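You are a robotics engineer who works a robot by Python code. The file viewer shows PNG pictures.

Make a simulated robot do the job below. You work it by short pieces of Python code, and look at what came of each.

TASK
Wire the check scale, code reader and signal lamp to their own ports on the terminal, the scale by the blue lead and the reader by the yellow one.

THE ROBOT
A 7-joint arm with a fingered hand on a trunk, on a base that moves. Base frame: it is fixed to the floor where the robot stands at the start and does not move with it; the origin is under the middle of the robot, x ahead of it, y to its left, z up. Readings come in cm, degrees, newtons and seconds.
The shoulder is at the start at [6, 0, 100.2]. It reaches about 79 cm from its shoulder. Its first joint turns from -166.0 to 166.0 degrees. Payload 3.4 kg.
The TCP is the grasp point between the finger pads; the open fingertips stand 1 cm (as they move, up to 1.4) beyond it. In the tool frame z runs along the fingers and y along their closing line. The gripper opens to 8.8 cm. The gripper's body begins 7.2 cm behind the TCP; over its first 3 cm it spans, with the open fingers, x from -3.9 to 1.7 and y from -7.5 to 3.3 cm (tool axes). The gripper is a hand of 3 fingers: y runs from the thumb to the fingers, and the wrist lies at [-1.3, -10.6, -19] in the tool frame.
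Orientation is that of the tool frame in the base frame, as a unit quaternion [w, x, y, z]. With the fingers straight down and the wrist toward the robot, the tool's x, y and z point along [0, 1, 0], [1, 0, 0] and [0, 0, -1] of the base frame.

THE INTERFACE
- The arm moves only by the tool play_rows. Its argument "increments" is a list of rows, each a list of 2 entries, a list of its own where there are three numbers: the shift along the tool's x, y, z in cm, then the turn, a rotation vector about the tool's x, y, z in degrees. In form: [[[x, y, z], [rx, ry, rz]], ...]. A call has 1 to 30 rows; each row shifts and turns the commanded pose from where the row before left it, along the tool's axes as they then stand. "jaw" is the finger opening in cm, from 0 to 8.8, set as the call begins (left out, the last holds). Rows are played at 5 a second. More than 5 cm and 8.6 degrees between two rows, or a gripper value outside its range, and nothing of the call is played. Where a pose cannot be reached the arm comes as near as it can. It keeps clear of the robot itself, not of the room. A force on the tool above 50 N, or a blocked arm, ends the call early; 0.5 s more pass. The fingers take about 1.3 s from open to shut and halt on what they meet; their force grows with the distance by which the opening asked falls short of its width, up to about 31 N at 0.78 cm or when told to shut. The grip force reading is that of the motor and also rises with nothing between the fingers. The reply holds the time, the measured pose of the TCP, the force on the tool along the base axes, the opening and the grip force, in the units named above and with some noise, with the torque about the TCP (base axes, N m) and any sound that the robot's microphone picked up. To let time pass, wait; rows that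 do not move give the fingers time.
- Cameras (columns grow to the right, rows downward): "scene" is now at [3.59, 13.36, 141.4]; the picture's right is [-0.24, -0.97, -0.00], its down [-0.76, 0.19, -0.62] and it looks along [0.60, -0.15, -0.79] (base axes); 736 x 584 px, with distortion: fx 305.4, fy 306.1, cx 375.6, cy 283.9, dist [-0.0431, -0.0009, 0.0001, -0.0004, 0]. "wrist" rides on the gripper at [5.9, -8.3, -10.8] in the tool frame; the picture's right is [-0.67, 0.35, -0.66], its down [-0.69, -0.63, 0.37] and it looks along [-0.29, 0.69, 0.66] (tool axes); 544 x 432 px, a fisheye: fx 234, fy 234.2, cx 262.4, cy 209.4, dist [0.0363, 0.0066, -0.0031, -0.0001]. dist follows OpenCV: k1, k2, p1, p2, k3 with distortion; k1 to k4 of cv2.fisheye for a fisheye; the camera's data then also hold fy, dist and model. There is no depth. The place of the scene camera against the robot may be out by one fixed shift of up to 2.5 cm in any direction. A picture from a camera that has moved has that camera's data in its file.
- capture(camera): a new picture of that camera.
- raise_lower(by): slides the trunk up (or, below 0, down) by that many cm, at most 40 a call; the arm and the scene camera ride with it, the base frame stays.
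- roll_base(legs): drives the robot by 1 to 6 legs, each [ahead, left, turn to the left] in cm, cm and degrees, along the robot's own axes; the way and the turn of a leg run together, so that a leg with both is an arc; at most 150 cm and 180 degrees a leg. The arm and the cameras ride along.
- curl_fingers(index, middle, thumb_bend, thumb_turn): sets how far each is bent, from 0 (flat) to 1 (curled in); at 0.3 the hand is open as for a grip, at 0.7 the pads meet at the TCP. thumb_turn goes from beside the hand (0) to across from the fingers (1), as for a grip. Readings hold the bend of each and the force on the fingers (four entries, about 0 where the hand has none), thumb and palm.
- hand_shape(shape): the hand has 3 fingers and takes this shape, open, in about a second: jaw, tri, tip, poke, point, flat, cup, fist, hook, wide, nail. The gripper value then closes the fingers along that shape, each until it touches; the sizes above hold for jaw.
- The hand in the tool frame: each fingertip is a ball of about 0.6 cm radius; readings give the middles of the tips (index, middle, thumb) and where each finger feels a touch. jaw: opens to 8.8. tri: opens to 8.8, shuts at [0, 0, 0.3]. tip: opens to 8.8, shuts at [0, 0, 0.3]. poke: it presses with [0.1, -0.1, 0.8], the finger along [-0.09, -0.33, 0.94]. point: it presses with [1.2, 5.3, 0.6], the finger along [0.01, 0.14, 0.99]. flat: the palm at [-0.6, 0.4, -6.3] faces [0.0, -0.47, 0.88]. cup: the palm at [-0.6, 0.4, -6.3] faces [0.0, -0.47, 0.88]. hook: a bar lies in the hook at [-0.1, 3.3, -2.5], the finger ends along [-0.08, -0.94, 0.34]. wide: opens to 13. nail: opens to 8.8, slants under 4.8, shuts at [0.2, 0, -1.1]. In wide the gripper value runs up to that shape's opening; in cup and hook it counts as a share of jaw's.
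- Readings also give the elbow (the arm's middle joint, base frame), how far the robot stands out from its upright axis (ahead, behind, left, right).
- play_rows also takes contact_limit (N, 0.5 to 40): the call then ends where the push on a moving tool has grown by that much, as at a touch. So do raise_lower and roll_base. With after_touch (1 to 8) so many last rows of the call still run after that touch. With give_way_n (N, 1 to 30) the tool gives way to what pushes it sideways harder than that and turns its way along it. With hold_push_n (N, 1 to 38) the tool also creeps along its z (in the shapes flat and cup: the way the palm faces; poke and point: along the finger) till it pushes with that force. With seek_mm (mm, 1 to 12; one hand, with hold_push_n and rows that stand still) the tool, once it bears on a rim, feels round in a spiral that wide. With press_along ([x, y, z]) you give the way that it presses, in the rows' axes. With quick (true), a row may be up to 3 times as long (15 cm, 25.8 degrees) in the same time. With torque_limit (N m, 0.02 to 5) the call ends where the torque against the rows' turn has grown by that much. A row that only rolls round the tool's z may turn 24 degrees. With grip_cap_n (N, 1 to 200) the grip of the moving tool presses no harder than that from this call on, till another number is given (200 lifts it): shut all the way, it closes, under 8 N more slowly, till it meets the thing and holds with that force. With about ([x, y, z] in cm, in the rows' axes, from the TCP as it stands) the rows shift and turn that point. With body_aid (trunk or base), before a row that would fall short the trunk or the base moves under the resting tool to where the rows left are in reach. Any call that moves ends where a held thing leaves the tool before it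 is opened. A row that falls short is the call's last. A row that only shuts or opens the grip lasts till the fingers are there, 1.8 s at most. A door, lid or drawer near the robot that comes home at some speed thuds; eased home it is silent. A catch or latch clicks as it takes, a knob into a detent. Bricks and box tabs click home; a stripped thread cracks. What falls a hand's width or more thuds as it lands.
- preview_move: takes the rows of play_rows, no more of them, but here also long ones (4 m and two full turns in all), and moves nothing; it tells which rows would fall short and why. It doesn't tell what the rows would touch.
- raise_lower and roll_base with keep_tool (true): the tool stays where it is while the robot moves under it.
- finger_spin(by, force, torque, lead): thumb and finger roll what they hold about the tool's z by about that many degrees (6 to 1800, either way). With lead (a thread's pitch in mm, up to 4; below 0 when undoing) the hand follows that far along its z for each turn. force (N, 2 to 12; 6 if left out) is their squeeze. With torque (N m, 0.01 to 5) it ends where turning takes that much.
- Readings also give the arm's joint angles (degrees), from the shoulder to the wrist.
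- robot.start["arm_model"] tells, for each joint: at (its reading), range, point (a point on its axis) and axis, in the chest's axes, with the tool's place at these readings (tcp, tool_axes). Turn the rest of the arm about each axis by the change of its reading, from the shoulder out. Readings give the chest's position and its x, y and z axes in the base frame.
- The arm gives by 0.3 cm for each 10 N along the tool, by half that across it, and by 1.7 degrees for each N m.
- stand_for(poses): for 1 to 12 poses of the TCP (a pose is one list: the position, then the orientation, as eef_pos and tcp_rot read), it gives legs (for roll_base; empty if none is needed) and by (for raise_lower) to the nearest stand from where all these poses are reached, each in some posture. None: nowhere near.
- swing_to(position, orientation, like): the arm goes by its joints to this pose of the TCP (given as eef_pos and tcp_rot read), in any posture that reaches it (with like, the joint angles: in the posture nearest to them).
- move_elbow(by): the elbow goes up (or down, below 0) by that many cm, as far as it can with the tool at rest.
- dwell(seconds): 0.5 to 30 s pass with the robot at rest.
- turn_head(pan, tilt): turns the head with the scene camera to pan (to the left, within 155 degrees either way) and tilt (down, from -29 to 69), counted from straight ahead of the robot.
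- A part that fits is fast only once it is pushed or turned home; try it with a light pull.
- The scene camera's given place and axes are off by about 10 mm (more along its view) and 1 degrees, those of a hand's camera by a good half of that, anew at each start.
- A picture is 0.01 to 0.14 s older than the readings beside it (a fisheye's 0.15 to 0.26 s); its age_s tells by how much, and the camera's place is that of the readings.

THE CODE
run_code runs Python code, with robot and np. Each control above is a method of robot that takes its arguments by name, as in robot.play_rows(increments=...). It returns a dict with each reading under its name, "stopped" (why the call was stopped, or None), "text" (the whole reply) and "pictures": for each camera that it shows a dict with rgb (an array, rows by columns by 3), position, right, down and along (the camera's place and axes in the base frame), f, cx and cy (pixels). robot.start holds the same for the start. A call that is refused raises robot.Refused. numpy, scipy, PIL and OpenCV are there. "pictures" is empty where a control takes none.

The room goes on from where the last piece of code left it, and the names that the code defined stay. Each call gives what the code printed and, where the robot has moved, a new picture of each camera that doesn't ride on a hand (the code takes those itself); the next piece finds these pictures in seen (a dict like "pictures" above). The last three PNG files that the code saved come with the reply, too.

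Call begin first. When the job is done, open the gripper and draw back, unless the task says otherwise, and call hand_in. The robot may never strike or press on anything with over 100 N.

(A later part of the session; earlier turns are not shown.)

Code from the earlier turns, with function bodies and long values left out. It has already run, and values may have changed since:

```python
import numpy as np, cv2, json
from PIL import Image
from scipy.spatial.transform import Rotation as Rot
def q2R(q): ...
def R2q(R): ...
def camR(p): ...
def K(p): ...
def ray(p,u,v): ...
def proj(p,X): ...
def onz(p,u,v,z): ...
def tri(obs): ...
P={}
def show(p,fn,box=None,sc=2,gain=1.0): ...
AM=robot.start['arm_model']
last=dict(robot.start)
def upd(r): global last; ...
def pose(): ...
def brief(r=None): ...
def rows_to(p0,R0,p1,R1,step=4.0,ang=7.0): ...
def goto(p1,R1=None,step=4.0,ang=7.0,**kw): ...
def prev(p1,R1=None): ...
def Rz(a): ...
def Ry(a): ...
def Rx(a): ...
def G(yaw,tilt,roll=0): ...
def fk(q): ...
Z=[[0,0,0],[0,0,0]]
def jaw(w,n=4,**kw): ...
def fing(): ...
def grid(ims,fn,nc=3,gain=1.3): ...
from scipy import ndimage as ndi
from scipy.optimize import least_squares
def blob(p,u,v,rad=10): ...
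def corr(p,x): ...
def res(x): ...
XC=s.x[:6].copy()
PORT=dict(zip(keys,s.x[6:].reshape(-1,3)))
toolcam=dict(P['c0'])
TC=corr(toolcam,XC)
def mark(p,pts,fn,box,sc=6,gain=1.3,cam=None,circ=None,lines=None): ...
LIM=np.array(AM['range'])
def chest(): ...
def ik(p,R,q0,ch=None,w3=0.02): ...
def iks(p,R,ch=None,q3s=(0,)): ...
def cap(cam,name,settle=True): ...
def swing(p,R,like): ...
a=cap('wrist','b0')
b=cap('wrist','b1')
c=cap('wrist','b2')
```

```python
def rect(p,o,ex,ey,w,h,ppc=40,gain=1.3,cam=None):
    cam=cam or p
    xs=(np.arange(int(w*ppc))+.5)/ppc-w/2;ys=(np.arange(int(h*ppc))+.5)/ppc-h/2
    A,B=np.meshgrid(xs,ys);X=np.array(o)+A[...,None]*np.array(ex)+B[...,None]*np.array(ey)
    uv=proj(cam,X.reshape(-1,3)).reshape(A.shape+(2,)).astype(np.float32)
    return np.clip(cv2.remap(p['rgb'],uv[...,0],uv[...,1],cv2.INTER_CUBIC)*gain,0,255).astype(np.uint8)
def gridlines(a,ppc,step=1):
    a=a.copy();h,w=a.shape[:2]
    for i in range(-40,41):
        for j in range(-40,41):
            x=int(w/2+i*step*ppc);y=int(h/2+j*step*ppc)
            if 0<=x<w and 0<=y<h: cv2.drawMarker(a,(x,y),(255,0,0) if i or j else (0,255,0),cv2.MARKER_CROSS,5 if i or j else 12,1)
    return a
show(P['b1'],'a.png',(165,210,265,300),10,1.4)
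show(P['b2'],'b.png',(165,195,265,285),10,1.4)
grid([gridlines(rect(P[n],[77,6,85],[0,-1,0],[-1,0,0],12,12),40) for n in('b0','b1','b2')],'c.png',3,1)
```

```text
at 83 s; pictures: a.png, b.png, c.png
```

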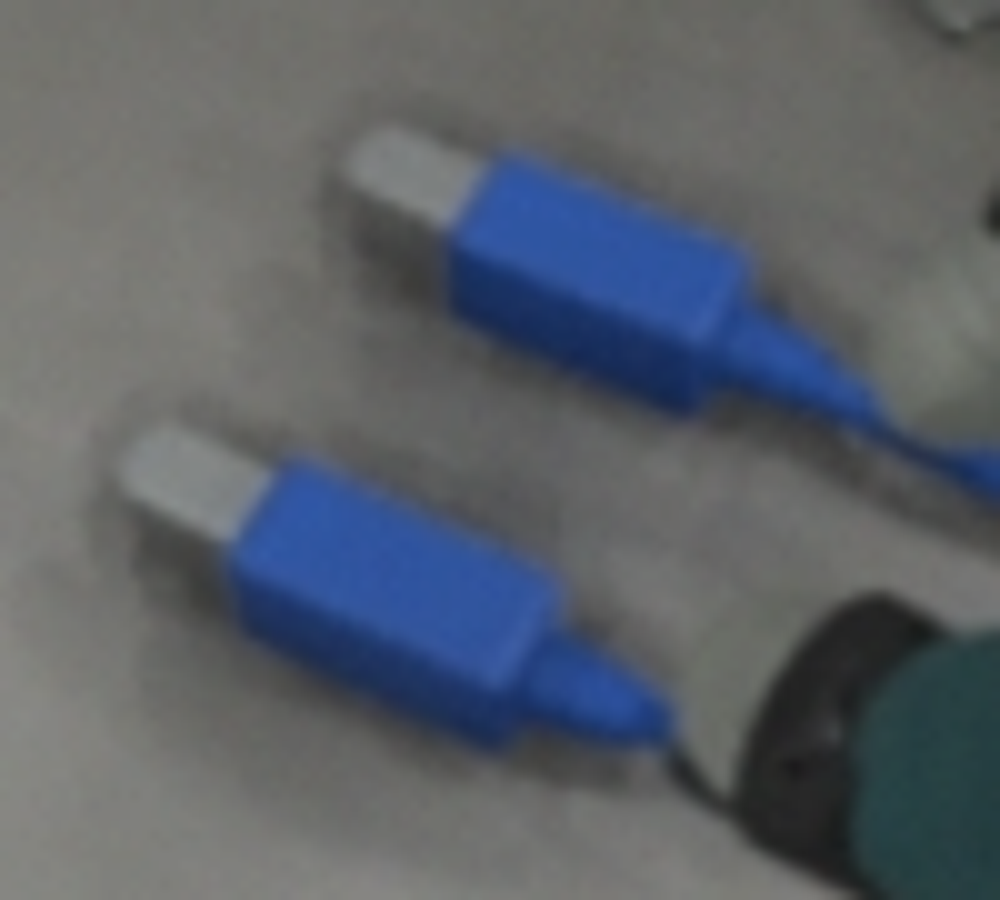

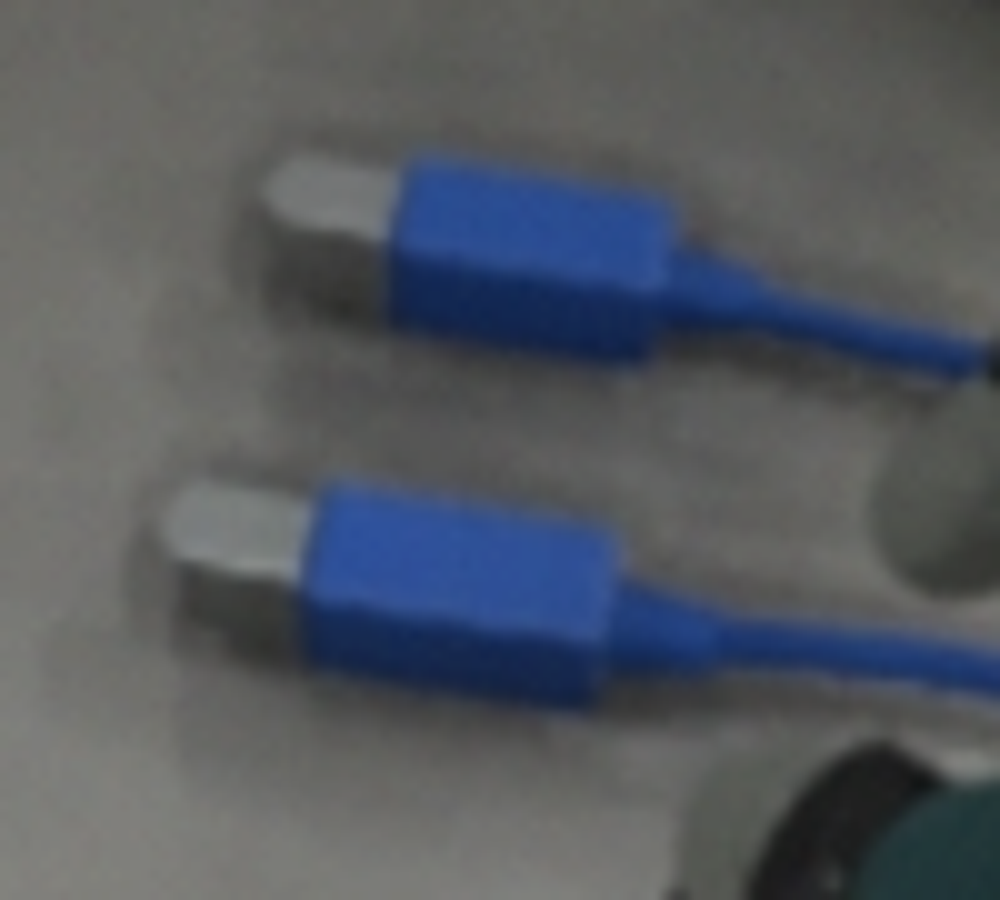

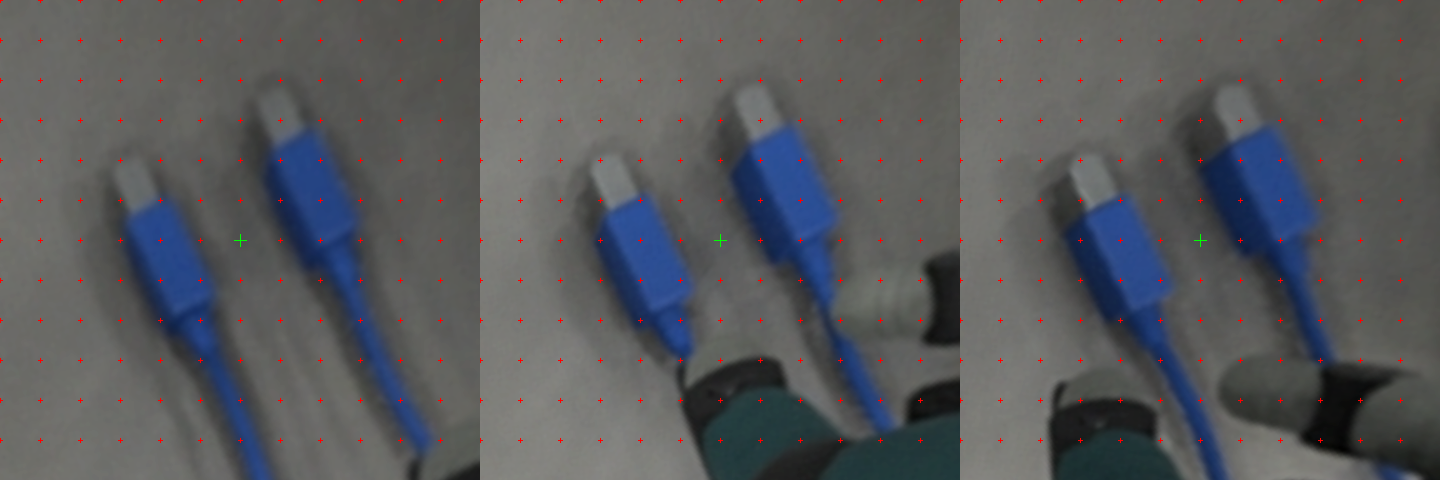

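```python
from scipy.special import ndtr
from scipy.spatial import ConvexHull
def softpoly(uv,U,V,sig=0.75):
    uv=np.asarray(uv);n=len(uv);a=0.5*np.sum(uv[:,0]*np.roll(uv[:,1],-1)-uv[:,1]*np.roll(uv[:,0],-1))
    if a<0: uv=uv[::-1]
    m=np.ones(U.shape)
    if n<=4:
        for i in range(n):
            e=uv[(i+1)%n]-uv[i];e=e/(np.linalg.norm(e)+1e-9);m=m*ndtr((e[0]*(V-uv[i,1])-e[1]*(U-uv[i,0]))/sig)
        return m
    d=np.full(U.shape,1e9)
    for i in range(n):
        e=uv[(i+1)%n]-uv[i];e=e/(np.linalg.norm(e)+1e-9);d=np.minimum(d,e[0]*(V-uv[i,1])-e[1]*(U-uv[i,0]))
    return ndtr(d/sig)
def boxfaces(c,R,dm):
    out=[]
    for ax in range(3):
        for sg in(1,-1):
            a,b=[i for i in range(3) if i!=ax];pts=[]
            for s1,s2 in((1,1),(1,-1),(-1,-1),(-1,1)):
                v=np.zeros(3);v[ax]=sg;v[a]=s1;v[b]=s2;pts.append(c+R@(v*np.array(dm)/2))
            out.append((R[:,ax]*sg,np.array(pts)))
    return out
def boxlines(c,R,dm,cam=None):
    L=[]
    for n,pts in boxfaces(c,R,dm):
        if cam is None or n@(cam['position']-pts[0])>0: L+=[(pts[i],pts[(i+1)%4]) for i in range(4)]
    return L
def hull2(cam,pts):
    uv=proj(cam,pts);return uv[ConvexHull(uv).vertices]
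def circ(c,R,x,r,n=16): 
    t=np.arange(n)*2*np.pi/n;return c+np.c_[np.full(n,x),r*np.cos(t),r*np.sin(t)]@R.T
def chroma(p,col):
    a=p['rgb'].astype(float)
    return a[...,2]-(a[...,0]*.3+a[...,1]*.7) if col=='b' else a[...,0]-a[...,2]
def Rp(y,p,r): return Rz(y)@Ry(-p)@Rx(r)
def fitbox(names,col,x0,free,excl=None,iters=3,cams=None,prior=None):
    x=np.array(x0,float);free=list(free)
    for it in range(iters):
        data=[]
        for j,n in enumerate(names):
            p=P[n];cam=cams[j] if cams else p;R=Rp(*x[3:6]);c=x[:3]
            hv=hull2(cam,np.vstack([f[1] for f in boxfaces(c,R,x[6:9])]))
            u0,v0=np.maximum(hv.min(0).astype(int)-7,0);u1,v1=np.minimum(hv.max(0).astype(int)+8,[544,432] if p['model']=='fisheye' else [736,584])
            V,U=np.mgrid[v0:v1,u0:u1].astype(float)
            keep=softpoly(hv,U,V,2.0)>0.02
            keep&=softpoly(hull2(cam,np.vstack([circ(c,R,-x[6]/2,.45),circ(c,R,-x[6]/2-2.5,.45)])),U,V,1)<0.1
            keep&=softpoly(hull2(cam,np.vstack([f[1] for f in boxfaces(c+R[:,0]*(x[6]/2+.5),R,[1,.3,.3])])),U,V,1)<1.1
            if excl is not None: keep&=~excl(n)[v0:v1,u0:u1]
            data.append((cam,U[keep],V[keep],chroma(p,col)[v0:v1,u0:u1][keep]))
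        def f(z):
            y=x.copy();y[free]=z;R=Rp(*y[3:6]);out=[]
            for cam,U,V,I in data:
                A=[np.ones(len(U))]+[softpoly(proj(cam,pts),U,V,1.2 if it==0 else .8) for n,pts in boxfaces(y[:3],R,y[6:9]) if n@(cam['position']-pts[0])>0]
                A=np.array(A).T;w=np.linalg.solve(A.T@A+1e-3*np.eye(A.shape[1]),A.T@I);out.append((A@w-I)/10)
            if prior is not None: out.append((y-np.array(x0))*np.array(prior))
            return np.concatenate(out)
        s=least_squares(f,x[free],x_scale=np.array([.1,.1,.1,3,3,3,.1,.1,.1])[free],loss='soft_l1');x[free]=s.x
    print('fit',x.round(2),'rms',round(10*np.std(s.fun),1));return x
def overlay(n,x,sc=8,half=40,cam=None,extra=None,tip=True,gain=1.4,center=None):
    p=P[n];cam=cam or p;R=Rp(*x[3:6]);u,v=proj(cam,x[:3] if center is None else center)[0].astype(int)
    u=min(max(u,half),p['rgb'].shape[1]-half);v=min(max(v,half),p['rgb'].shape[0]-half)
    L=boxlines(x[:3],R,x[6:9],cam)
    if tip: L+=boxlines(x[:3]+R[:,0]*(x[6]+TIP[0])/2,R,TIP,cam)
    mark(p,[],'_t.png',(u-half,v-half,u+half,v+half),sc,gain,cam=cam,lines=L+(extra or []))
    import os;a=np.array(Image.open('_t.png'));os.remove('_t.png');return a
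TIP=[1.2,.8,1.0]
xb1=fitbox(['b0','b1','b2'],'b',[76.6,7.8,84.3,24,0,0,2.7,1.2,1.4],range(9))
xb2=fitbox(['b0','b1','b2'],'b',[78.3,4.0,84.3,24,0,0,2.7,1.2,1.4],range(9))
y1=tri([(P['w1'],108,230),(P['w2'],150,177)])[0];y2=tri([(P['w1'],116,261),(P['w2'],163,222)])[0];print(y1,y2)
xy1=fitbox(['w1','w2','c0'],'y',np.r_[y1,200,0,0,2.7,1.3,1.3],range(9))
xy2=fitbox(['w0','w1','w2'],'y',np.r_[y2,200,0,0,2.7,1.3,1.3],range(9))
grid([overlay(n,x,6) for n,x in[('b1',xb1),('b2',xb1),('b2',xb2),('w2',xy1),('c0',xy1),('w2',xy2)]],'a.png',3,1)
```

```text
fit [76.7   7.73 84.31 25.5  -0.71 -1.17  2.72  1.24  1.28] rms 3.1
fit [78.42  4.09 84.32 24.77 -1.01 -3.06  2.73  1.24  1.29] rms 3.0
[ 43.78061197 -16.16915121  84.09743917] [ 41.50118697 -19.56200809  84.30404287]
fit [ 43.48 -16.11  84.4  147.18   0.54   0.35   2.73   1.29   1.14] rms 5.9
fit [  41.66  -19.56   83.97  241.01    5.17 -100.24    1.1     1.28    3.63] rms 16.5
at 83 s; pictures: a.png
```

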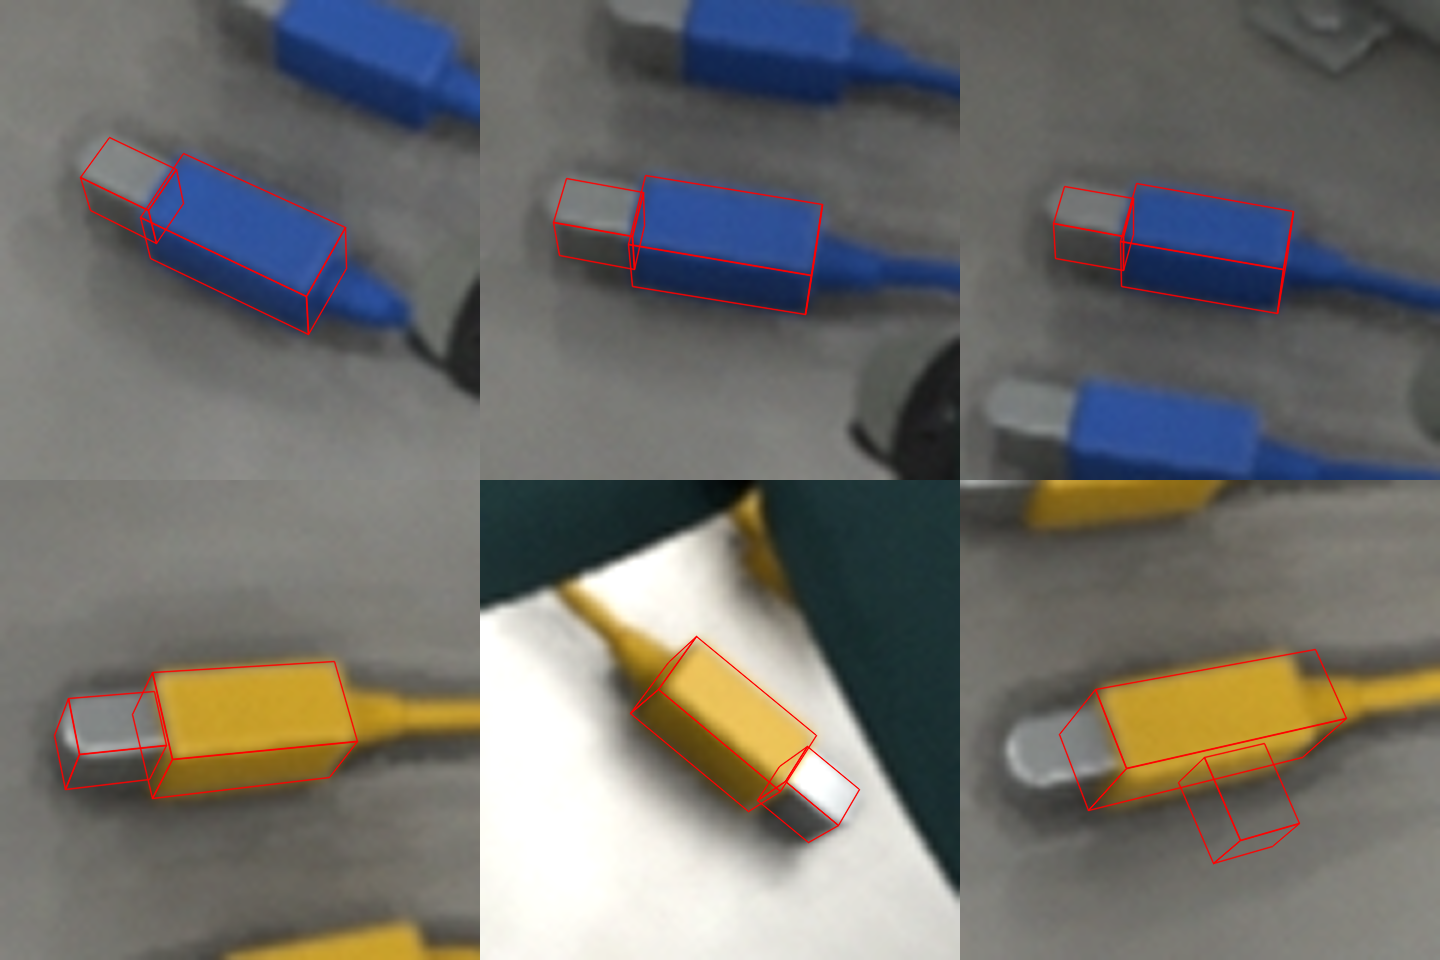

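```python
ex=Rz(-5.5)@[1,0,0];ey=Rz(-5.5)@[0,1,0];ez=np.array([0,0,1.])
ims=[gridlines(rect(P[n],PORT[k],-ey,-ez,3,3,150),150,.25) for n,k in[('c1','sc'),('c2','sc'),('c7','sc'),('c4','tS'),('c5','tS'),('c5','tL')]]
grid(ims,'a.png',3,1)
def fitrect(names,c0,ex_=None,w=1.1,h=.8,disk=False,excl=None):
    ex_=ex if ex_ is None else ex_;ey_=np.cross(ez,ex_);data=[]
    def poly(x):
        if disk: t=np.arange(16)*np.pi/8;return x[:3]+np.outer(np.cos(t),ey_)*x[3]/2+np.outer(np.sin(t),ez)*x[4]/2
        return np.array([x[:3]+a*x[3]/2*ey_+b*x[4]/2*ez for a,b in((1,1),(1,-1),(-1,-1),(-1,1))])
    x=np.r_[c0,w,h]
    for n in names:
        p=P[n];hv=proj(p,poly(x));u0,v0=hv.min(0).astype(int)-4;u1,v1=hv.max(0).astype(int)+6
        V,U=np.mgrid[v0:v1,u0:u1].astype(float);k=softpoly(hv,U,V,1.5)>0.02
        data.append((p,U[k],V[k],p['rgb'][v0:v1,u0:u1].mean(2)[k]))
    def f(x):
        out=[]
        for p,U,V,I in data:
            A=np.c_[np.ones(len(U)),softpoly(proj(p,poly(x)),U,V,.7)];out.append(A@np.linalg.lstsq(A,I,rcond=None)[0]-I)
        return np.concatenate(out+[(x[:3]-c0)*2])
    s=least_squares(f,x,x_scale=.1);print('port',s.x.round(3),'rms',np.std(s.fun).round(1));return s.x
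fitrect(['c0','c1','c2','c6','c7'],PORT['sc']);fitrect(['c2','c3','c4','c5','c6'],PORT['tS']);fitrect(['c3','c4','c5','c6'],PORT['tL'],w=.5,h=.5,disk=True)
ims=[]
for n,x in[('b1',xb1),('b2',xb1),('w2',xy1)]:
    R=Rz(x[3]);c=x[:3]+R[:,0]*1.9
    ims.append(gridlines(rect(P[n],c+ez*.42,-R[:,0],R[:,1],3,3,150,2),150,.25))
for n,x in[('b1',xb1),('b2',xb1),('c0',xy1)]:
    R=Rz(x[3]);c=x[:3]+R[:,0]*1.9;sg=np.sign((P[n]['position']-c)@R[:,1])
    ims.append(gridlines(rect(P[n],c+R[:,1]*.42*sg,-R[:,0]*sg,-ez,3,3,150,2 if n!='c0' else 1),150,.25))
grid(ims,'b.png',3,1)
```

```text
port [ 70.702 -20.44   88.549   1.324   0.924] rms 7.7
port [ 68.681 -41.287  88.687   1.296   0.907] rms 5.0
port [ 67.606 -53.155  88.699   0.667   0.639] rms 2.9
at 83 s; pictures: a.png, b.png
```

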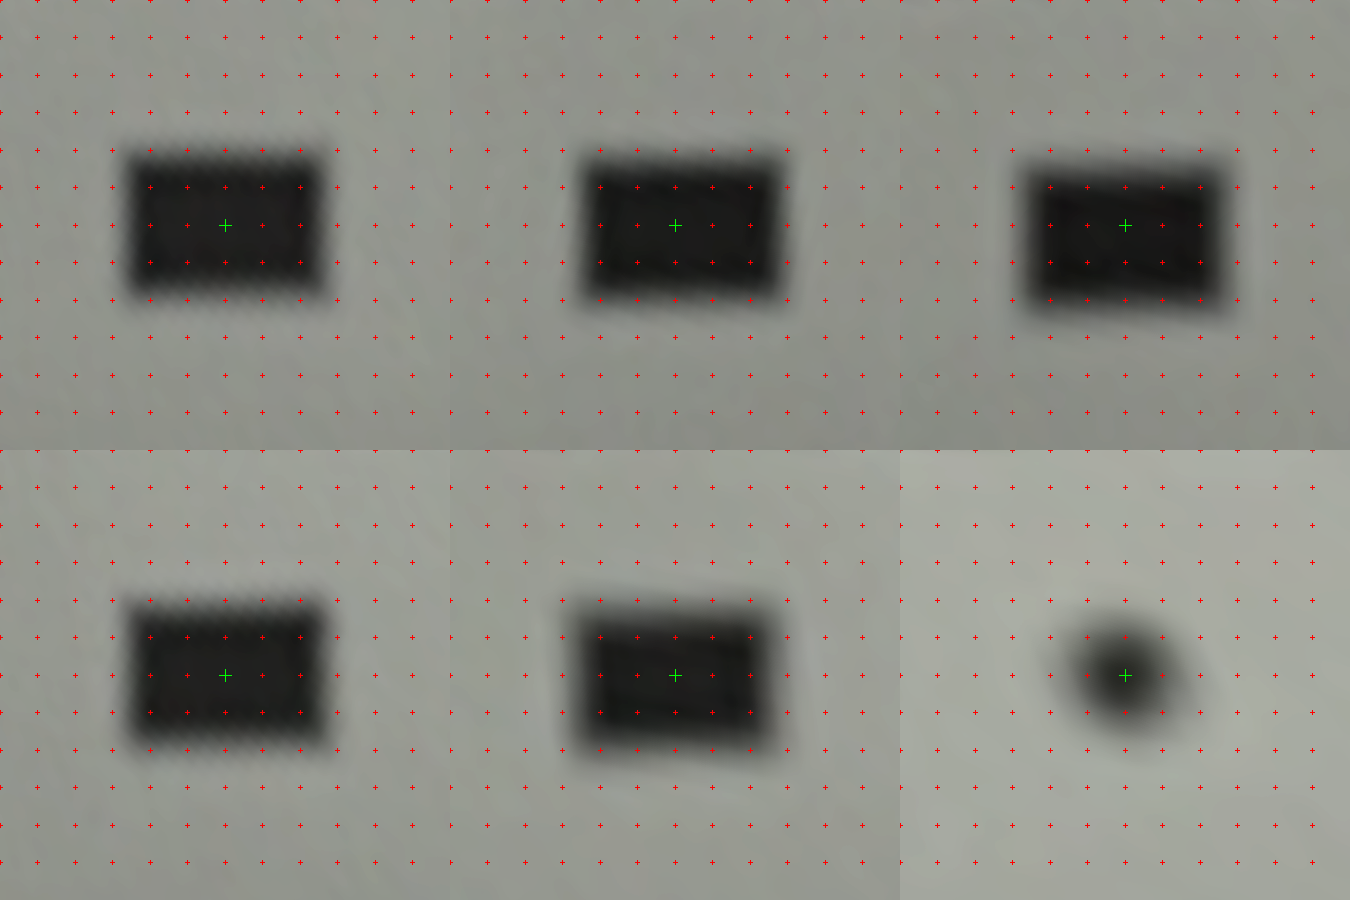

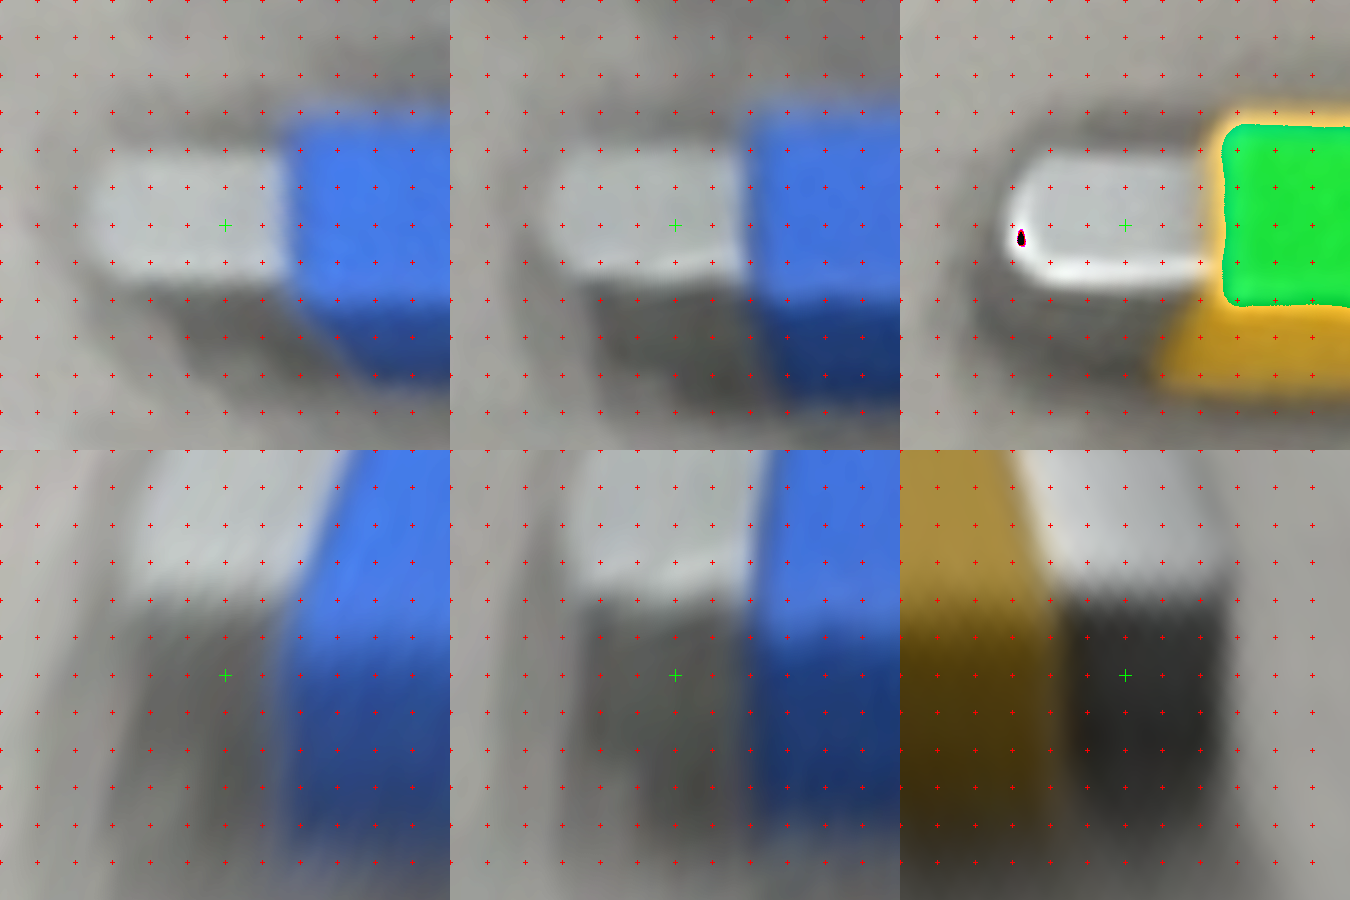

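```python
def T2(*a): return tri([(P[n],u/2-.25,v/2-.25) for n,u,v in a])
print('platter FL top',T2(('b0',527,420),('b2',645,287)))
print('platter BL top',T2(('b0',381,280),('b2',396,168),('b1',467,194)))
print('platter FR top',T2(('b0',757,313),('b2',738,199),('b1',854,266)))
print('scale BL bottom',T2(('b0',397,384),('b2',398,308),('b1',467,335)))
ZT=83.68
print('scale FL bottom',onz(P['b0'],257.5,263,ZT),onz(P['c7'],85,254,ZT),onz(P['c0'],62,351,ZT))
print('scale FR bottom',onz(P['c7'],278,194,ZT),onz(P['c2'],172,192,ZT),onz(P['c0'],178,209,ZT))
print('term FL',onz(P['c4'],141,290,ZT),onz(P['c5'],160,171,ZT))
for z in(70,75,80): print(z,onz(P['s0'],333,440,z),onz(P['s0'],483,402,z))
print('table edge',[onz(P['s0'],u,v,ZT+.3).round(1) for u,v in[(324,359),(560,323),(730,297)]])
for nm,p_,R_,b in[('scale',[68.5,-20.2,88.6],G(-5.5,45,90),(0,-20)),('scale',[68.5,-20.2,88.6],G(-5.5,45,90),(3,-10)),('tS',[66.5,-41,88.6],G(-5.5,45,90),(0,-40)),('tS',[66.5,-41,88.6],G(-5.5,45,90),(2,-30)),('b1',[76.5,7.7,84.4],G(25,45),(0,0))]:
    print(nm,b);iks(p_,R_,(np.array([b[0],b[1],100.3]),Rz(-5.5 if b[1] else 0)))
print(last)
```

```text
platter FL top (array([72.71738631, -2.96277243, 93.40640752]), [0.17, 0.17])
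platter BL top (array([87.97738415, -3.62691714, 93.86660478]), [0.1, 0.08, 0.05])
platter FR top (array([ 70.15422467, -26.43797714,  94.09556469]), [0.04, 0.03, 0.06])
scale BL bottom (array([88.11350931, -4.79814823, 83.40851876]), [0.13, 0.05, 0.08])
scale FL bottom [72.21362285 -3.43879686 83.68      ] [72.50370902 -3.24528565 83.68      ] [72.58531696 -2.94551822 83.68      ]
scale FR bottom [ 70.15026025 -25.84167194  83.68      ] [ 69.97138795 -25.5794934   83.68      ] [ 69.99233806 -25.2020195   83.68      ]
term FL [ 69.23757949 -37.54864182  83.68      ] [ 69.33112232 -38.19683513  83.68      ]
70 [19.15256563 18.8614076  70.        ] [ 18.55992799 -15.90804976  70.        ]
75 [18.06275011 18.47615497 75.        ] [ 17.5116137  -13.85846644  75.        ]
80 [16.97293459 18.09090233 80.        ] [ 16.46329942 -11.80888313  80.        ]
table edge [array([31.4, 17.1, 84. ]), array([ 26.9, -34.5,  84. ]), array([ 22., -82.,  84.])]
scale (0, -20)
   0 [[7, 47, 0, 80, 74, 41, 72], [7, 47, 0, 80, -105, -41, -107], [45, 67, 61, 80, 164, -24, -55]]
scale (3, -10)
   0 [[19, 48, 0, 78, 69, 50, 69], [19, 48, 0, 78, -110, -50, -110]]
tS (0, -40)
   0 [[8, 43, 0, 86, 76, 41, 68], [8, 43, 0, 86, -103, -41, -111]]
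tS (2, -30)
   0 [[21, 47, 0, 80, 69, 51, 67], [21, 47, 0, 80, -110, -51, -112]]
b1 (0, 0)
   0 [[-12, 64, 0, 52, 111, -29, -34], [-12, 64, 0, 52, -68, 29, 145]]
{'stopped': None, 'text': 't: 82.8\neef_pos: [71.95, 9.87, 90.92]\ntcp_rot: [-0.015, 0.961, 0.053, 0.27]\nft_force: [-0.8, -0.2, -0.2]\nmean force: [0.31, -0.27, 0.28]\ntorque: [-0.03, 0.02, -0.02]\nwidth: 1.3\ngripper_force: 0.1\nshape: tip\nbend: [0.62, 0.93, 0.64, 1.0]\nfinger forces: [0.1, 0.0, 0.0, 0.0, 0.1, 0.1]\nfingertips: [[0.06, 1.3, 0.39], [-0.82, -0.32, -3.87], [0.08, -1.38, 0.32]]\njoint angles: [-16.9, 73.9, 16.2, 17.5, 119.1, -75.6, -57.5]\nelbow: [30.58, 8.54, 103.74]\ntrunk travel left (down, up): [-47.0, 12.0]\nrobot x, y, heading: [-0.29, 0.17, -0.2]\nstands out: [73.1, 24.5, 25.3, 23.7]\nchest position: [-0.04, 0.06, 99.57]\nchest axes: [[1.0, 0.0, -0.0002], [0.0, 1.0, -0.0009], [0.0002, 0.0009, 1.0]]\nhead pan, tilt: [-14.1, 51.8]', 't': 82.8, 'eef_pos': [71.95, 9.87, 90.92], 'tcp_rot': [-0.015, 0.961, 0.053, 0.27], 'ft_force': [-0.8, -0.2, -0.2], 'mean force': [0.31, -0.27, 0.28], 'torque': [-0.03, 0.02, -0.02], 'width': 1.3, 'gripper_force': 0.1, 'shape': 'tip', 'bend': [0.62, 0.93, 0.64, 1.0], 'finger forces': [0.1, 0.0, 0.0, 0.0, 0.1, 0.1], 'fingertips': [[0.06, 1.3, 0.39], [-0.82, -0.32, -3.87], [0.08, -1.38, 0.32]], 'joint angles': [-16.9, 73.9, 16.2, 17.5, 119.1, -75.6, -57.5], 'elbow': [30.58, 8.54, 103.74], 'trunk travel left (down, up)': [-47.0, 12.0], 'robot x, y, heading': [-0.29, 0.17, -0.2], 'stands out': [73.1, 24.5, 25.3, 23.7], 'chest position': [-0.04, 0.06, 99.57], 'chest axes': [[1.0, 0.0, -0.0002], [0.0, 1.0, -0.0009], [0.0002, 0.0009, 1.0]], 'head pan, tilt': [-14.1, 51.8]}
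at 83 s; pictures: none, as the robot has not moved
```

```python
goto([66,4,99],G(25,40));goto([58,0,108],G(25,42))
swing([58,1,109],G(25,42),[0,10,0,90,-40,40,100])
jaw(2.6,5);fing()
BALL=np.array([0.05,0,0.33])
def grasp_pose(x,tilt=45,back=0.2,dz=0,yaw=None):
    yaw=x[3] if yaw is None else yaw
    R=G(yaw,tilt);c=x[:3]-Rz(x[3])[:,0]*back+ez*dz
    return c-R@BALL,R
pg,Rg=grasp_pose(xb1)
goto(pg+[-3,-1.5,8],Rg);brief()
goto(pg+[0,0,2.5],Rg);brief()
p=cap('wrist','b3');show(p,'a.png',gain=1.3);print(p['tcp'],pg)
```

```text
ik [ -7.8   2.1   0.  100.1 -43.8  37.  113.4] 0.0
{'t': 89.4, 'stopped': None, 'eef_pos': [58.06, 1.01, 108.89], 'tcp_rot': [-0.078, 0.911, 0.204, 0.351], 'ft_force': [0.9, 0.1, -0.2], 'torque': [-0.01, 0.01, 0.05], 'width': 1.3, 'gripper_force': 0.1, 'joint angles': [-5.9, 2.3, 1.8, 100.1, -44.0, 36.6, 113.6], 'elbow': [10.32, 0.6, 125.77]}
{'shape': 'tip', 'width': 2.32, 'gripper_force': 0.0, 'bend': [0.58, 0.93, 0.59, 1.0], 'finger forces': [0.1, 0.2, 0.0, 0.0, 0.0, 0.0], 'fingertips': [[0.1, 1.74, 0.35], [-0.82, -0.32, -3.87], [0.03, -2.05, 0.36]]} {}
{'t': 93.3, 'stopped': None, 'eef_pos': [73.32, 6.0, 92.46], 'tcp_rot': [-0.082, 0.903, 0.202, 0.371], 'ft_force': [-0.5, -0.1, 0.5], 'torque': [-0.02, -0.04, 0.02], 'width': 2.32, 'gripper_force': 0.0, 'joint angles': [-12.9, 46.4, -3.4, 68.8, -60.8, 28.5, 138.0], 'elbow': [26.76, 4.5, 115.09]}
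{'t': 94.2, 'stopped': None, 'eef_pos': [76.3, 7.64, 87.05], 'tcp_rot': [-0.086, 0.902, 0.204, 0.372], 'ft_force': [0.7, 0.1, -0.5], 'torque': [0.01, 0.0, -0.02], 'width': 2.32, 'gripper_force': 0.0, 'joint angles': [-13.3, 60.3, -3.4, 54.8, -59.8, 28.7, 138.1], 'elbow': [29.59, 5.2, 109.46]}
[76.33706759  7.62057725 86.86574713] [76.27382531  7.52998739 84.50548773]
at 95 s; pictures: scene, a.png
```

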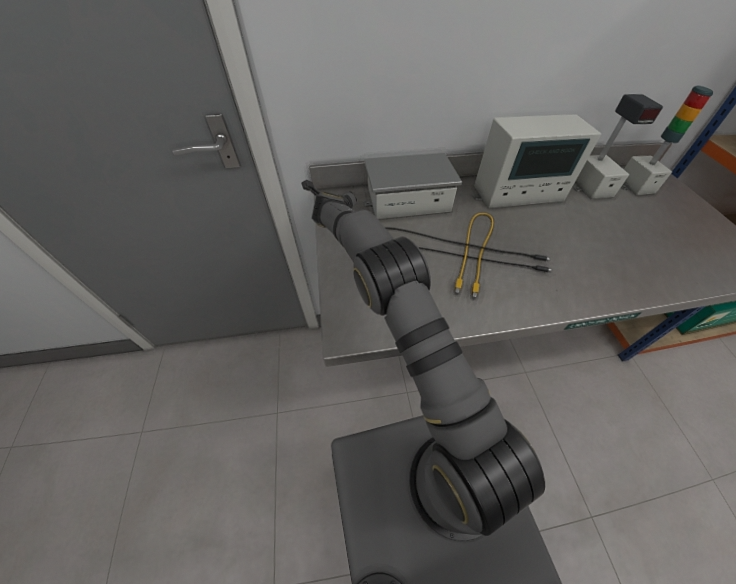

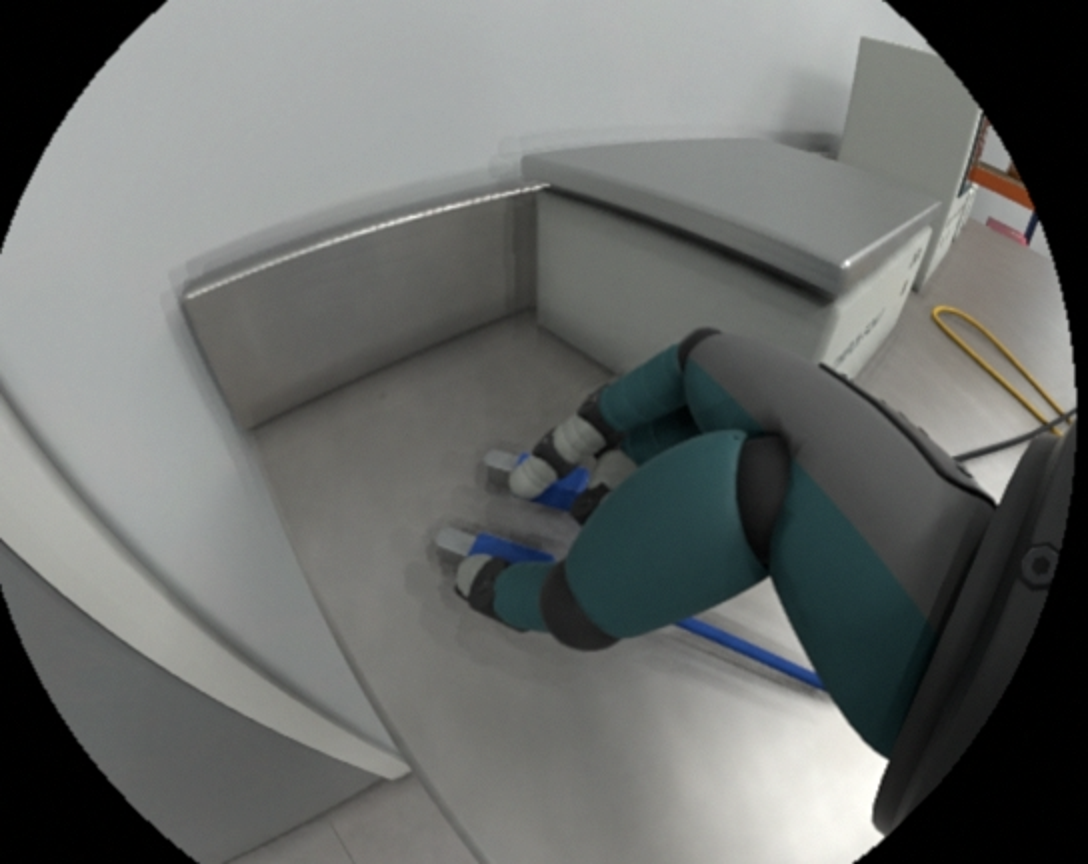

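```python
def rel(dp,rv=(0,0,0),step=4.0,ang=7.0,tail=0,**kw):
    p0,R0=pose();R1=Rot.from_rotvec(np.radians(rv)).as_matrix()@R0
    rows=rows_to(p0,R0,p0+np.array(dp,float),R1,step,ang)+[Z]*tail
    r=upd(robot.play_rows(increments=rows,**kw))
    if r['stopped']: print('STOP',r['stopped'])
    return r
a=overlay('b3',xb1)
d=pg-P['b3']['tcp']
r=rel(d+[0,0,.4],step=.5,contact_limit=3);brief()
p=cap('wrist','b4');print(p['tcp'],pg);b=overlay('b4',xb1)
grid([a,b],'a.png',2,1);print(last['mean force'])
```

```text
{'t': 96.1, 'stopped': None, 'eef_pos': [76.15, 7.46, 85.08], 'tcp_rot': [-0.086, 0.901, 0.205, 0.373], 'ft_force': [-0.3, 0.7, -0.5], 'torque': [0.02, -0.02, 0.02], 'width': 2.32, 'gripper_force': 0.1, 'joint angles': [-14.4, 62.1, -5.7, 55.4, -61.1, 26.7, 141.7], 'elbow': [29.97, 5.92, 108.77]}
[76.17243686  7.40899752 85.04777113] [76.27382531  7.52998739 84.50548773]
[-0.11, -0.17, 0.11]
at 97 s; pictures: scene, a.png
```

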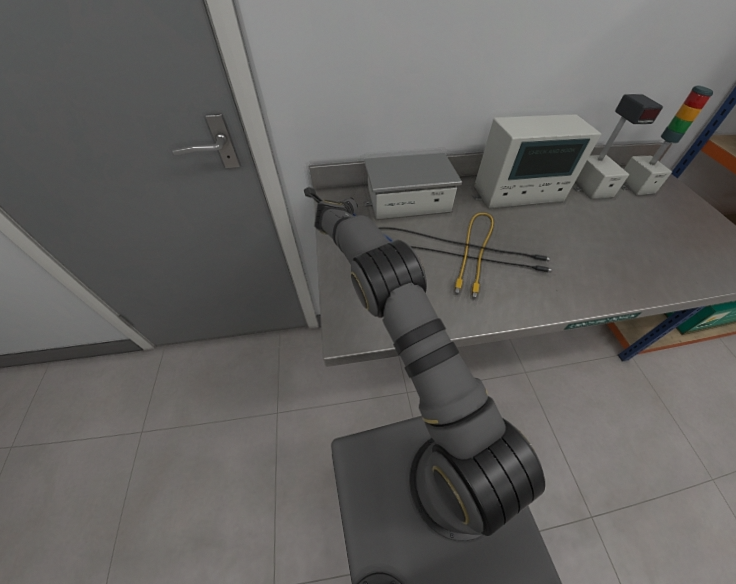

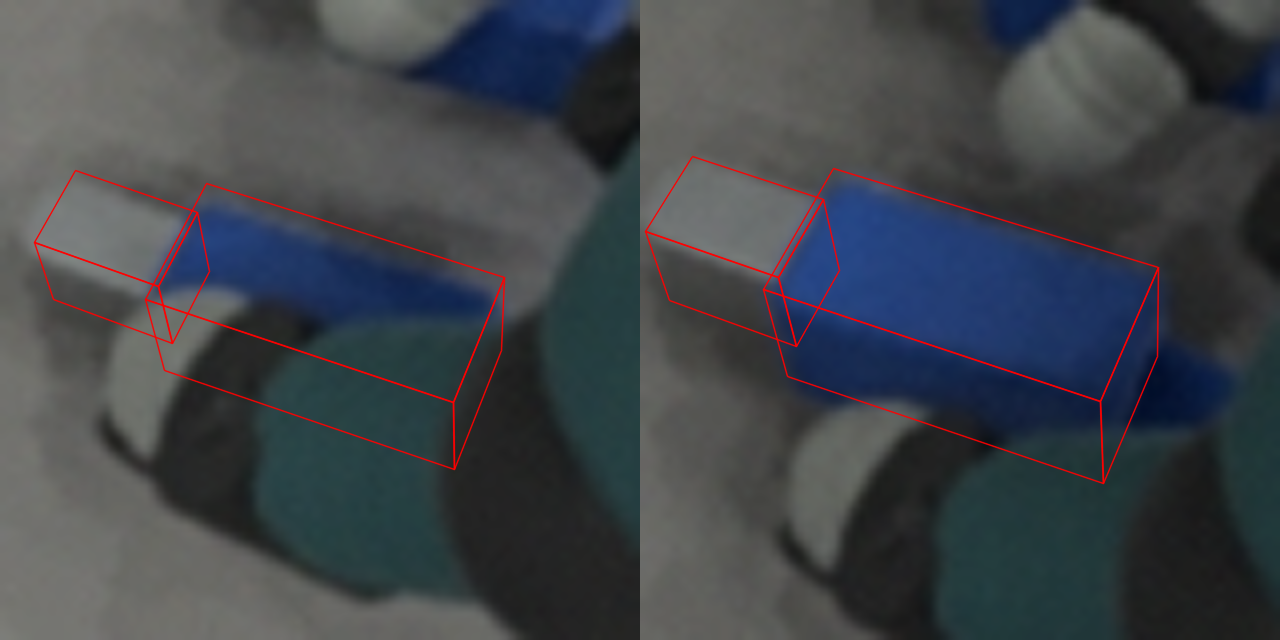

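```python
lft=Rz(25.5)[:,1]
rel(lft*0.15)
r=rel([0,0,-0.9],step=.1,contact_limit=2.5);brief();print(r['text'][:600])
upd(robot.dwell(seconds=.5));print(last['mean force'],last['eef_pos']);fing()
```

```text
STOP stopped in row 10: the force on the tool changed by as much as was asked; the commanded pose now lies on the row's line, as far along as the tool got
{'t': 100.0, 'stopped': "stopped in row 10: the force on the tool changed by as much as was asked; the commanded pose now lies on the row's line, as far along as the tool got", 'eef_pos': [76.0, 7.51, 84.52], 'tcp_rot': [-0.086, 0.901, 0.205, 0.373], 'ft_force': [0.6, 0.1, 1.5], 'torque': [0.03, 0.02, 0.01], 'width': 2.7, 'gripper_force': 0.0, 'joint angles': [-14.9, 62.6, -6.6, 55.7, -61.4, 26.1, 143.0], 'elbow': [30.01, 6.21, 108.59]}
t: 100.0
eef_pos: [76.0, 7.51, 84.52]
tcp_rot: [-0.086, 0.901, 0.205, 0.373]
ft_force: [0.6, 0.1, 1.5]
torque: [0.03, 0.02, 0.01]
width: 2.7
gripper_force: 0.0
shape: tip
bend: [0.58, 0.93, 0.59, 1.0]
finger forces: [0.3, 0.0, 0.1, 0.1, 1.4, 0.1]
fingertips: [[0.02, 1.89, 0.31], [-0.82, -0.32, -3.87], [0.11, -1.91, 0.28]]
touch: [[-0.45, 1.97, 0.85], -, [-0.41, -2.05, 0.98]]
joint angles: [-14.9, 62.6, -6.6, 55.7, -61.4, 26.1, 143.0]
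elbow: [30.01, 6.21, 108.59]
joints allow a turn about the tool's z of: [30.0, -10.0]
trunk travel left (down, up): [-47.0, 12.0]
robot x, y, heading: [-0.29, 0.1
[0.27, -0.08, 1.55] [76.02, 7.51, 84.54]
{'shape': 'tip', 'width': 2.71, 'gripper_force': 0.1, 'bend': [0.57, 0.93, 0.59, 1.0], 'finger forces': [0.9, 0.0, 0.0, 0.1, 1.9, 0.0], 'fingertips': [[0.02, 1.89, 0.31], [-0.82, -0.32, -3.87], [0.01, -2.05, 0.23]]} {'touch': [[-0.5, 2.01, 0.92], None, [-0.35, -2.09, 0.96]]}
at 101 s; pictures: scene
```

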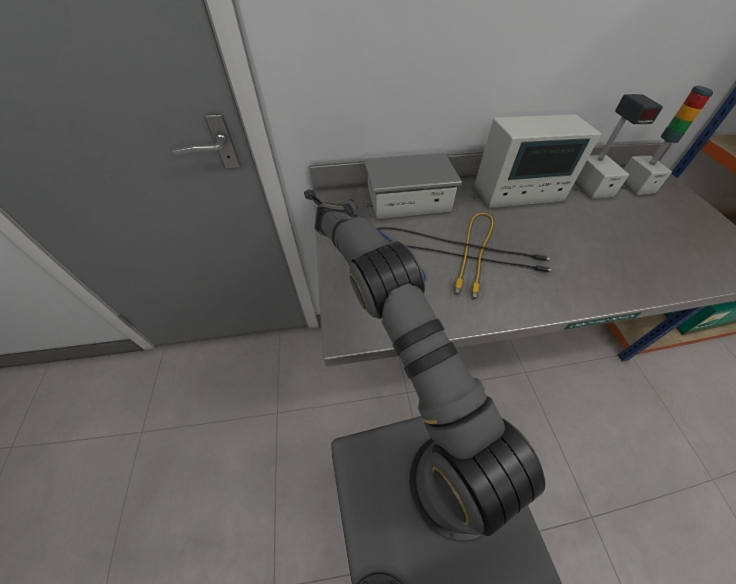

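```python
rel([0,0,.08])
jaw(0,8,grip_cap_n=6);fing();brief()
jaw(0,5,grip_cap_n=200);fing();brief()
p=cap('wrist','b5');print(p['tcp'],last['mean force'])
a=overlay('b5',xb1)
rel([0,0,1.5],step=.5);fing();brief()
p=cap('wrist','b6');show(p,'b.png',(190,215,310,325),8,1.5)
grid([a],'a.png',1,1)
```

```text
{'shape': 'tip', 'width': 0.84, 'gripper_force': 3.1, 'bend': [0.66, 0.97, 0.64, 1.0], 'finger forces': [3.2, 0.1, 0.1, 0.0, 3.1, 0.0], 'fingertips': [[0.06, 0.86, 0.37], [-0.83, -0.3, -4.49], [-0.07, -1.32, 0.19]]} {'touch': [[0.04, 0.39, 0.41], None, [0.01, -0.94, 0.21]]}
{'t': 102.8, 'stopped': None, 'eef_pos': [76.03, 7.52, 84.56], 'tcp_rot': [-0.087, 0.901, 0.205, 0.373], 'ft_force': [-0.1, 0.6, 0.0], 'torque': [0.02, 0.02, -0.02], 'width': 0.84, 'gripper_force': 3.1, 'joint angles': [-14.8, 62.6, -6.4, 55.5, -61.2, 26.3, 142.6], 'elbow': [30.01, 5.73, 108.6]}
{'shape': 'tip', 'width': 0.62, 'gripper_force': 14.2, 'bend': [0.67, 1.0, 0.64, 1.0], 'finger forces': [13.0, 0.0, 0.1, 0.0, 13.0, 0.0], 'fingertips': [[0.06, 0.86, 0.37], [-0.72, -0.27, -4.79], [-0.03, -1.24, 0.17]]} {'touch': [[0.06, 0.51, 0.42], None, [0.13, -0.82, 0.2]]}
{'t': 103.9, 'stopped': None, 'eef_pos': [76.01, 7.52, 84.64], 'tcp_rot': [-0.086, 0.901, 0.204, 0.373], 'ft_force': [-0.1, -0.2, 0.6], 'torque': [0.04, 0.02, -0.03], 'width': 0.62, 'gripper_force': 14.2, 'joint angles': [-14.8, 62.6, -6.4, 55.5, -61.2, 26.3, 142.6], 'elbow': [30.04, 6.08, 108.81]}
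[76.12763767  7.58579184 84.55828624] [0.03, 0.13, 0.03]
{'shape': 'tip', 'width': 0.62, 'gripper_force': 14.6, 'bend': [0.67, 1.0, 0.64, 1.0], 'finger forces': [13.0, 0.1, 0.1, 0.1, 13.0, 0.1], 'fingertips': [[0.06, 0.86, 0.37], [-0.68, -0.23, -4.85], [-0.03, -1.24, 0.17]]} {'touch': [[0.03, 0.49, 0.46], None, [0.11, -0.79, 0.17]]}
{'t': 105.7, 'stopped': None, 'eef_pos': [76.17, 7.61, 85.89], 'tcp_rot': [-0.086, 0.901, 0.204, 0.373], 'ft_force': [0.3, -0.1, -0.1], 'torque': [0.01, 0.01, -0.01], 'width': 0.62, 'gripper_force': 14.6, 'joint angles': [-14.3, 60.9, -5.3, 55.7, -60.1, 27.4, 140.2], 'elbow': [29.71, 5.7, 109.5]}
at 106 s; pictures: scene, b.png, a.png
```

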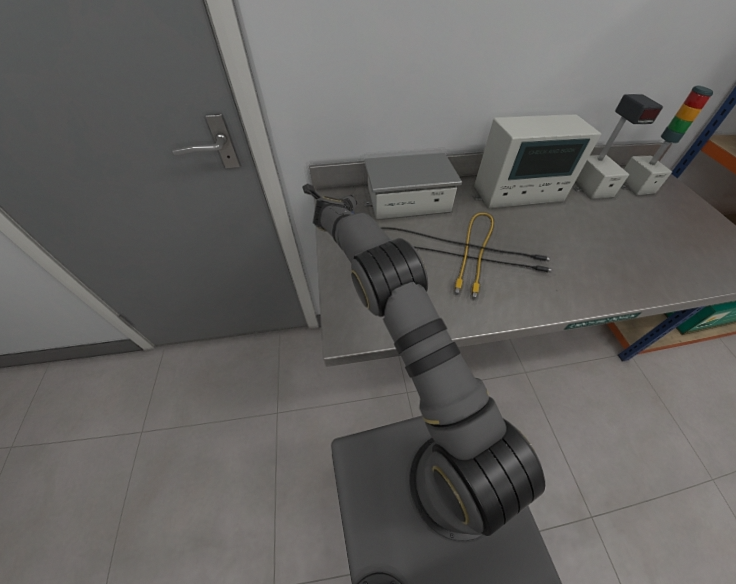

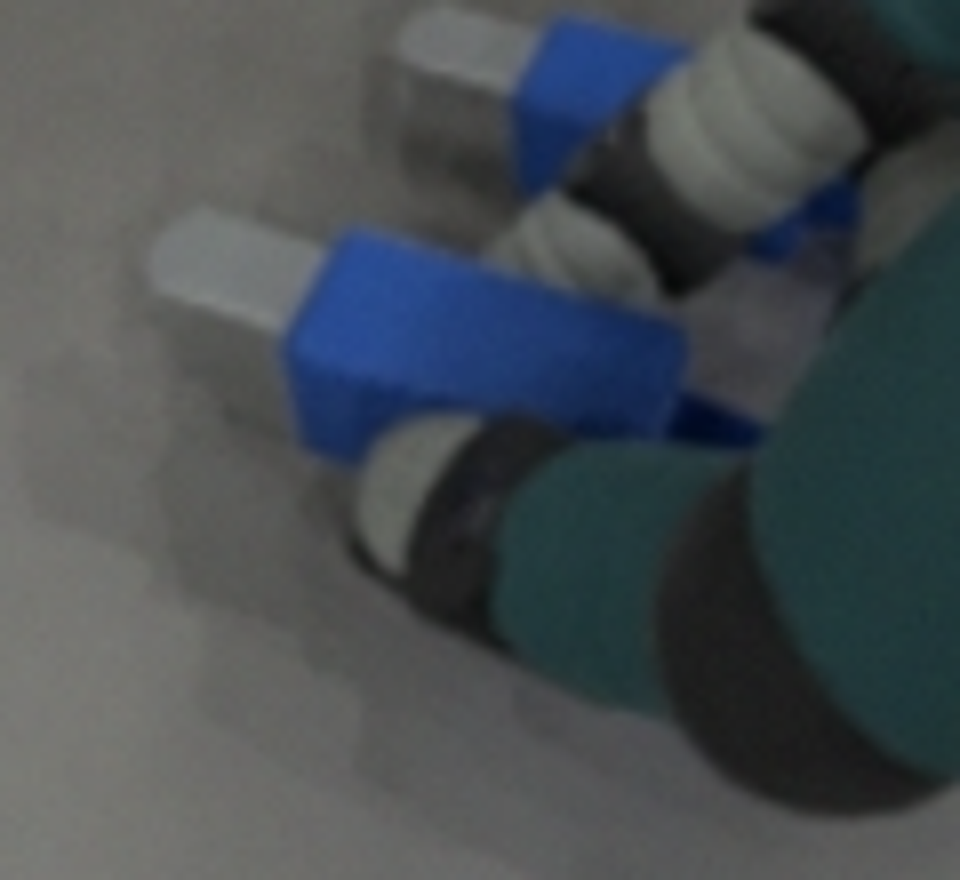

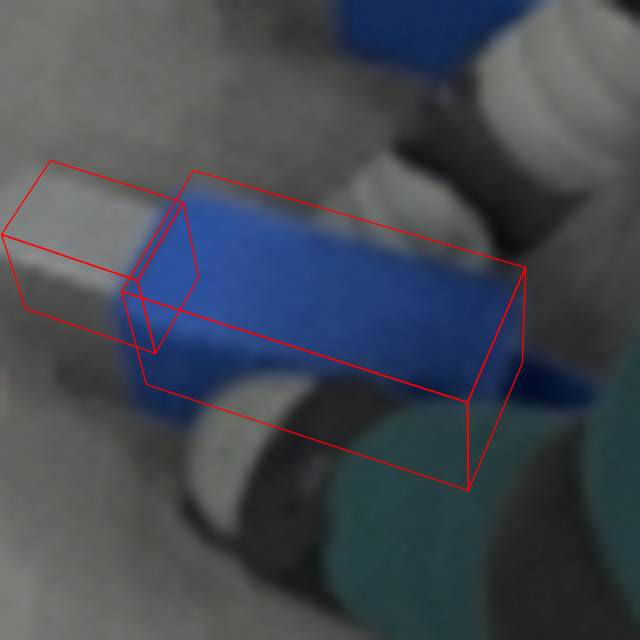

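```python
goto(pose()[0]+[-3,-1,6]);goto([62,-2,96],G(10,45));fing();brief()
p=cap('wrist','b7');show(p,'b.png',gain=1.3)
def camF(tilt):
    M=G(0,tilt);q=dict(TC);q['position']=M@TC['position'];q['right'],q['down'],q['along']=(M@camR(TC)).T;return q
CF=camF(45)
def polymask(pts,sc=8,off=(190,215)):
    m=np.zeros((432,544),np.uint8);cv2.fillPoly(m,[np.round(np.array(pts)/sc+off).astype(np.int32)],1);return ndi.binary_dilation(m,iterations=1)
THUMB=polymask([(350,510),(365,440),(430,403),(520,408),(570,435),(760,445),(790,380),(960,180),(960,880),(400,600)])
xin=fitbox(['b6','b7'],'b',[.45,.2,-.45,0,0,0,2.73,1.24,1.4],range(9),excl=lambda n:THUMB,cams=[CF,CF],prior=[3,30,3,.1,.1,.1,30,30,5])
grid([overlay(n,xin,8,45,cam=CF) for n in('b6','b7')],'a.png',2,1)
```

```text
{'shape': 'tip', 'width': 0.43, 'gripper_force': 13.9, 'bend': [0.67, 1.0, 0.64, 1.0], 'finger forces': [23.1, 0.0, 0.0, 0.0, 23.1, 0.1], 'fingertips': [[0.07, 0.72, 0.4], [-0.73, -0.2, -5.11], [0.08, -1.08, 0.18]]} {'touch': [[0.07, 0.42, 0.32], None, [0.17, -0.76, 0.14]]}
{'t': 108.8, 'stopped': None, 'eef_pos': [62.13, -2.07, 95.83], 'tcp_rot': [-0.034, 0.92, 0.079, 0.382], 'ft_force': [0.1, 0.4, 0.0], 'torque': [-0.01, 0.02, 0.02], 'width': 0.43, 'gripper_force': 13.9, 'joint angles': [-24.6, 22.7, -19.2, 101.8, -67.8, 32.2, 157.8], 'elbow': [18.34, 4.34, 122.43]}
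fit [ 0.55  0.18 -0.12 -2.36 -1.85 -3.19  2.67  1.22  1.46] rms 6.8
at 109 s; pictures: scene, b.png, a.png
```

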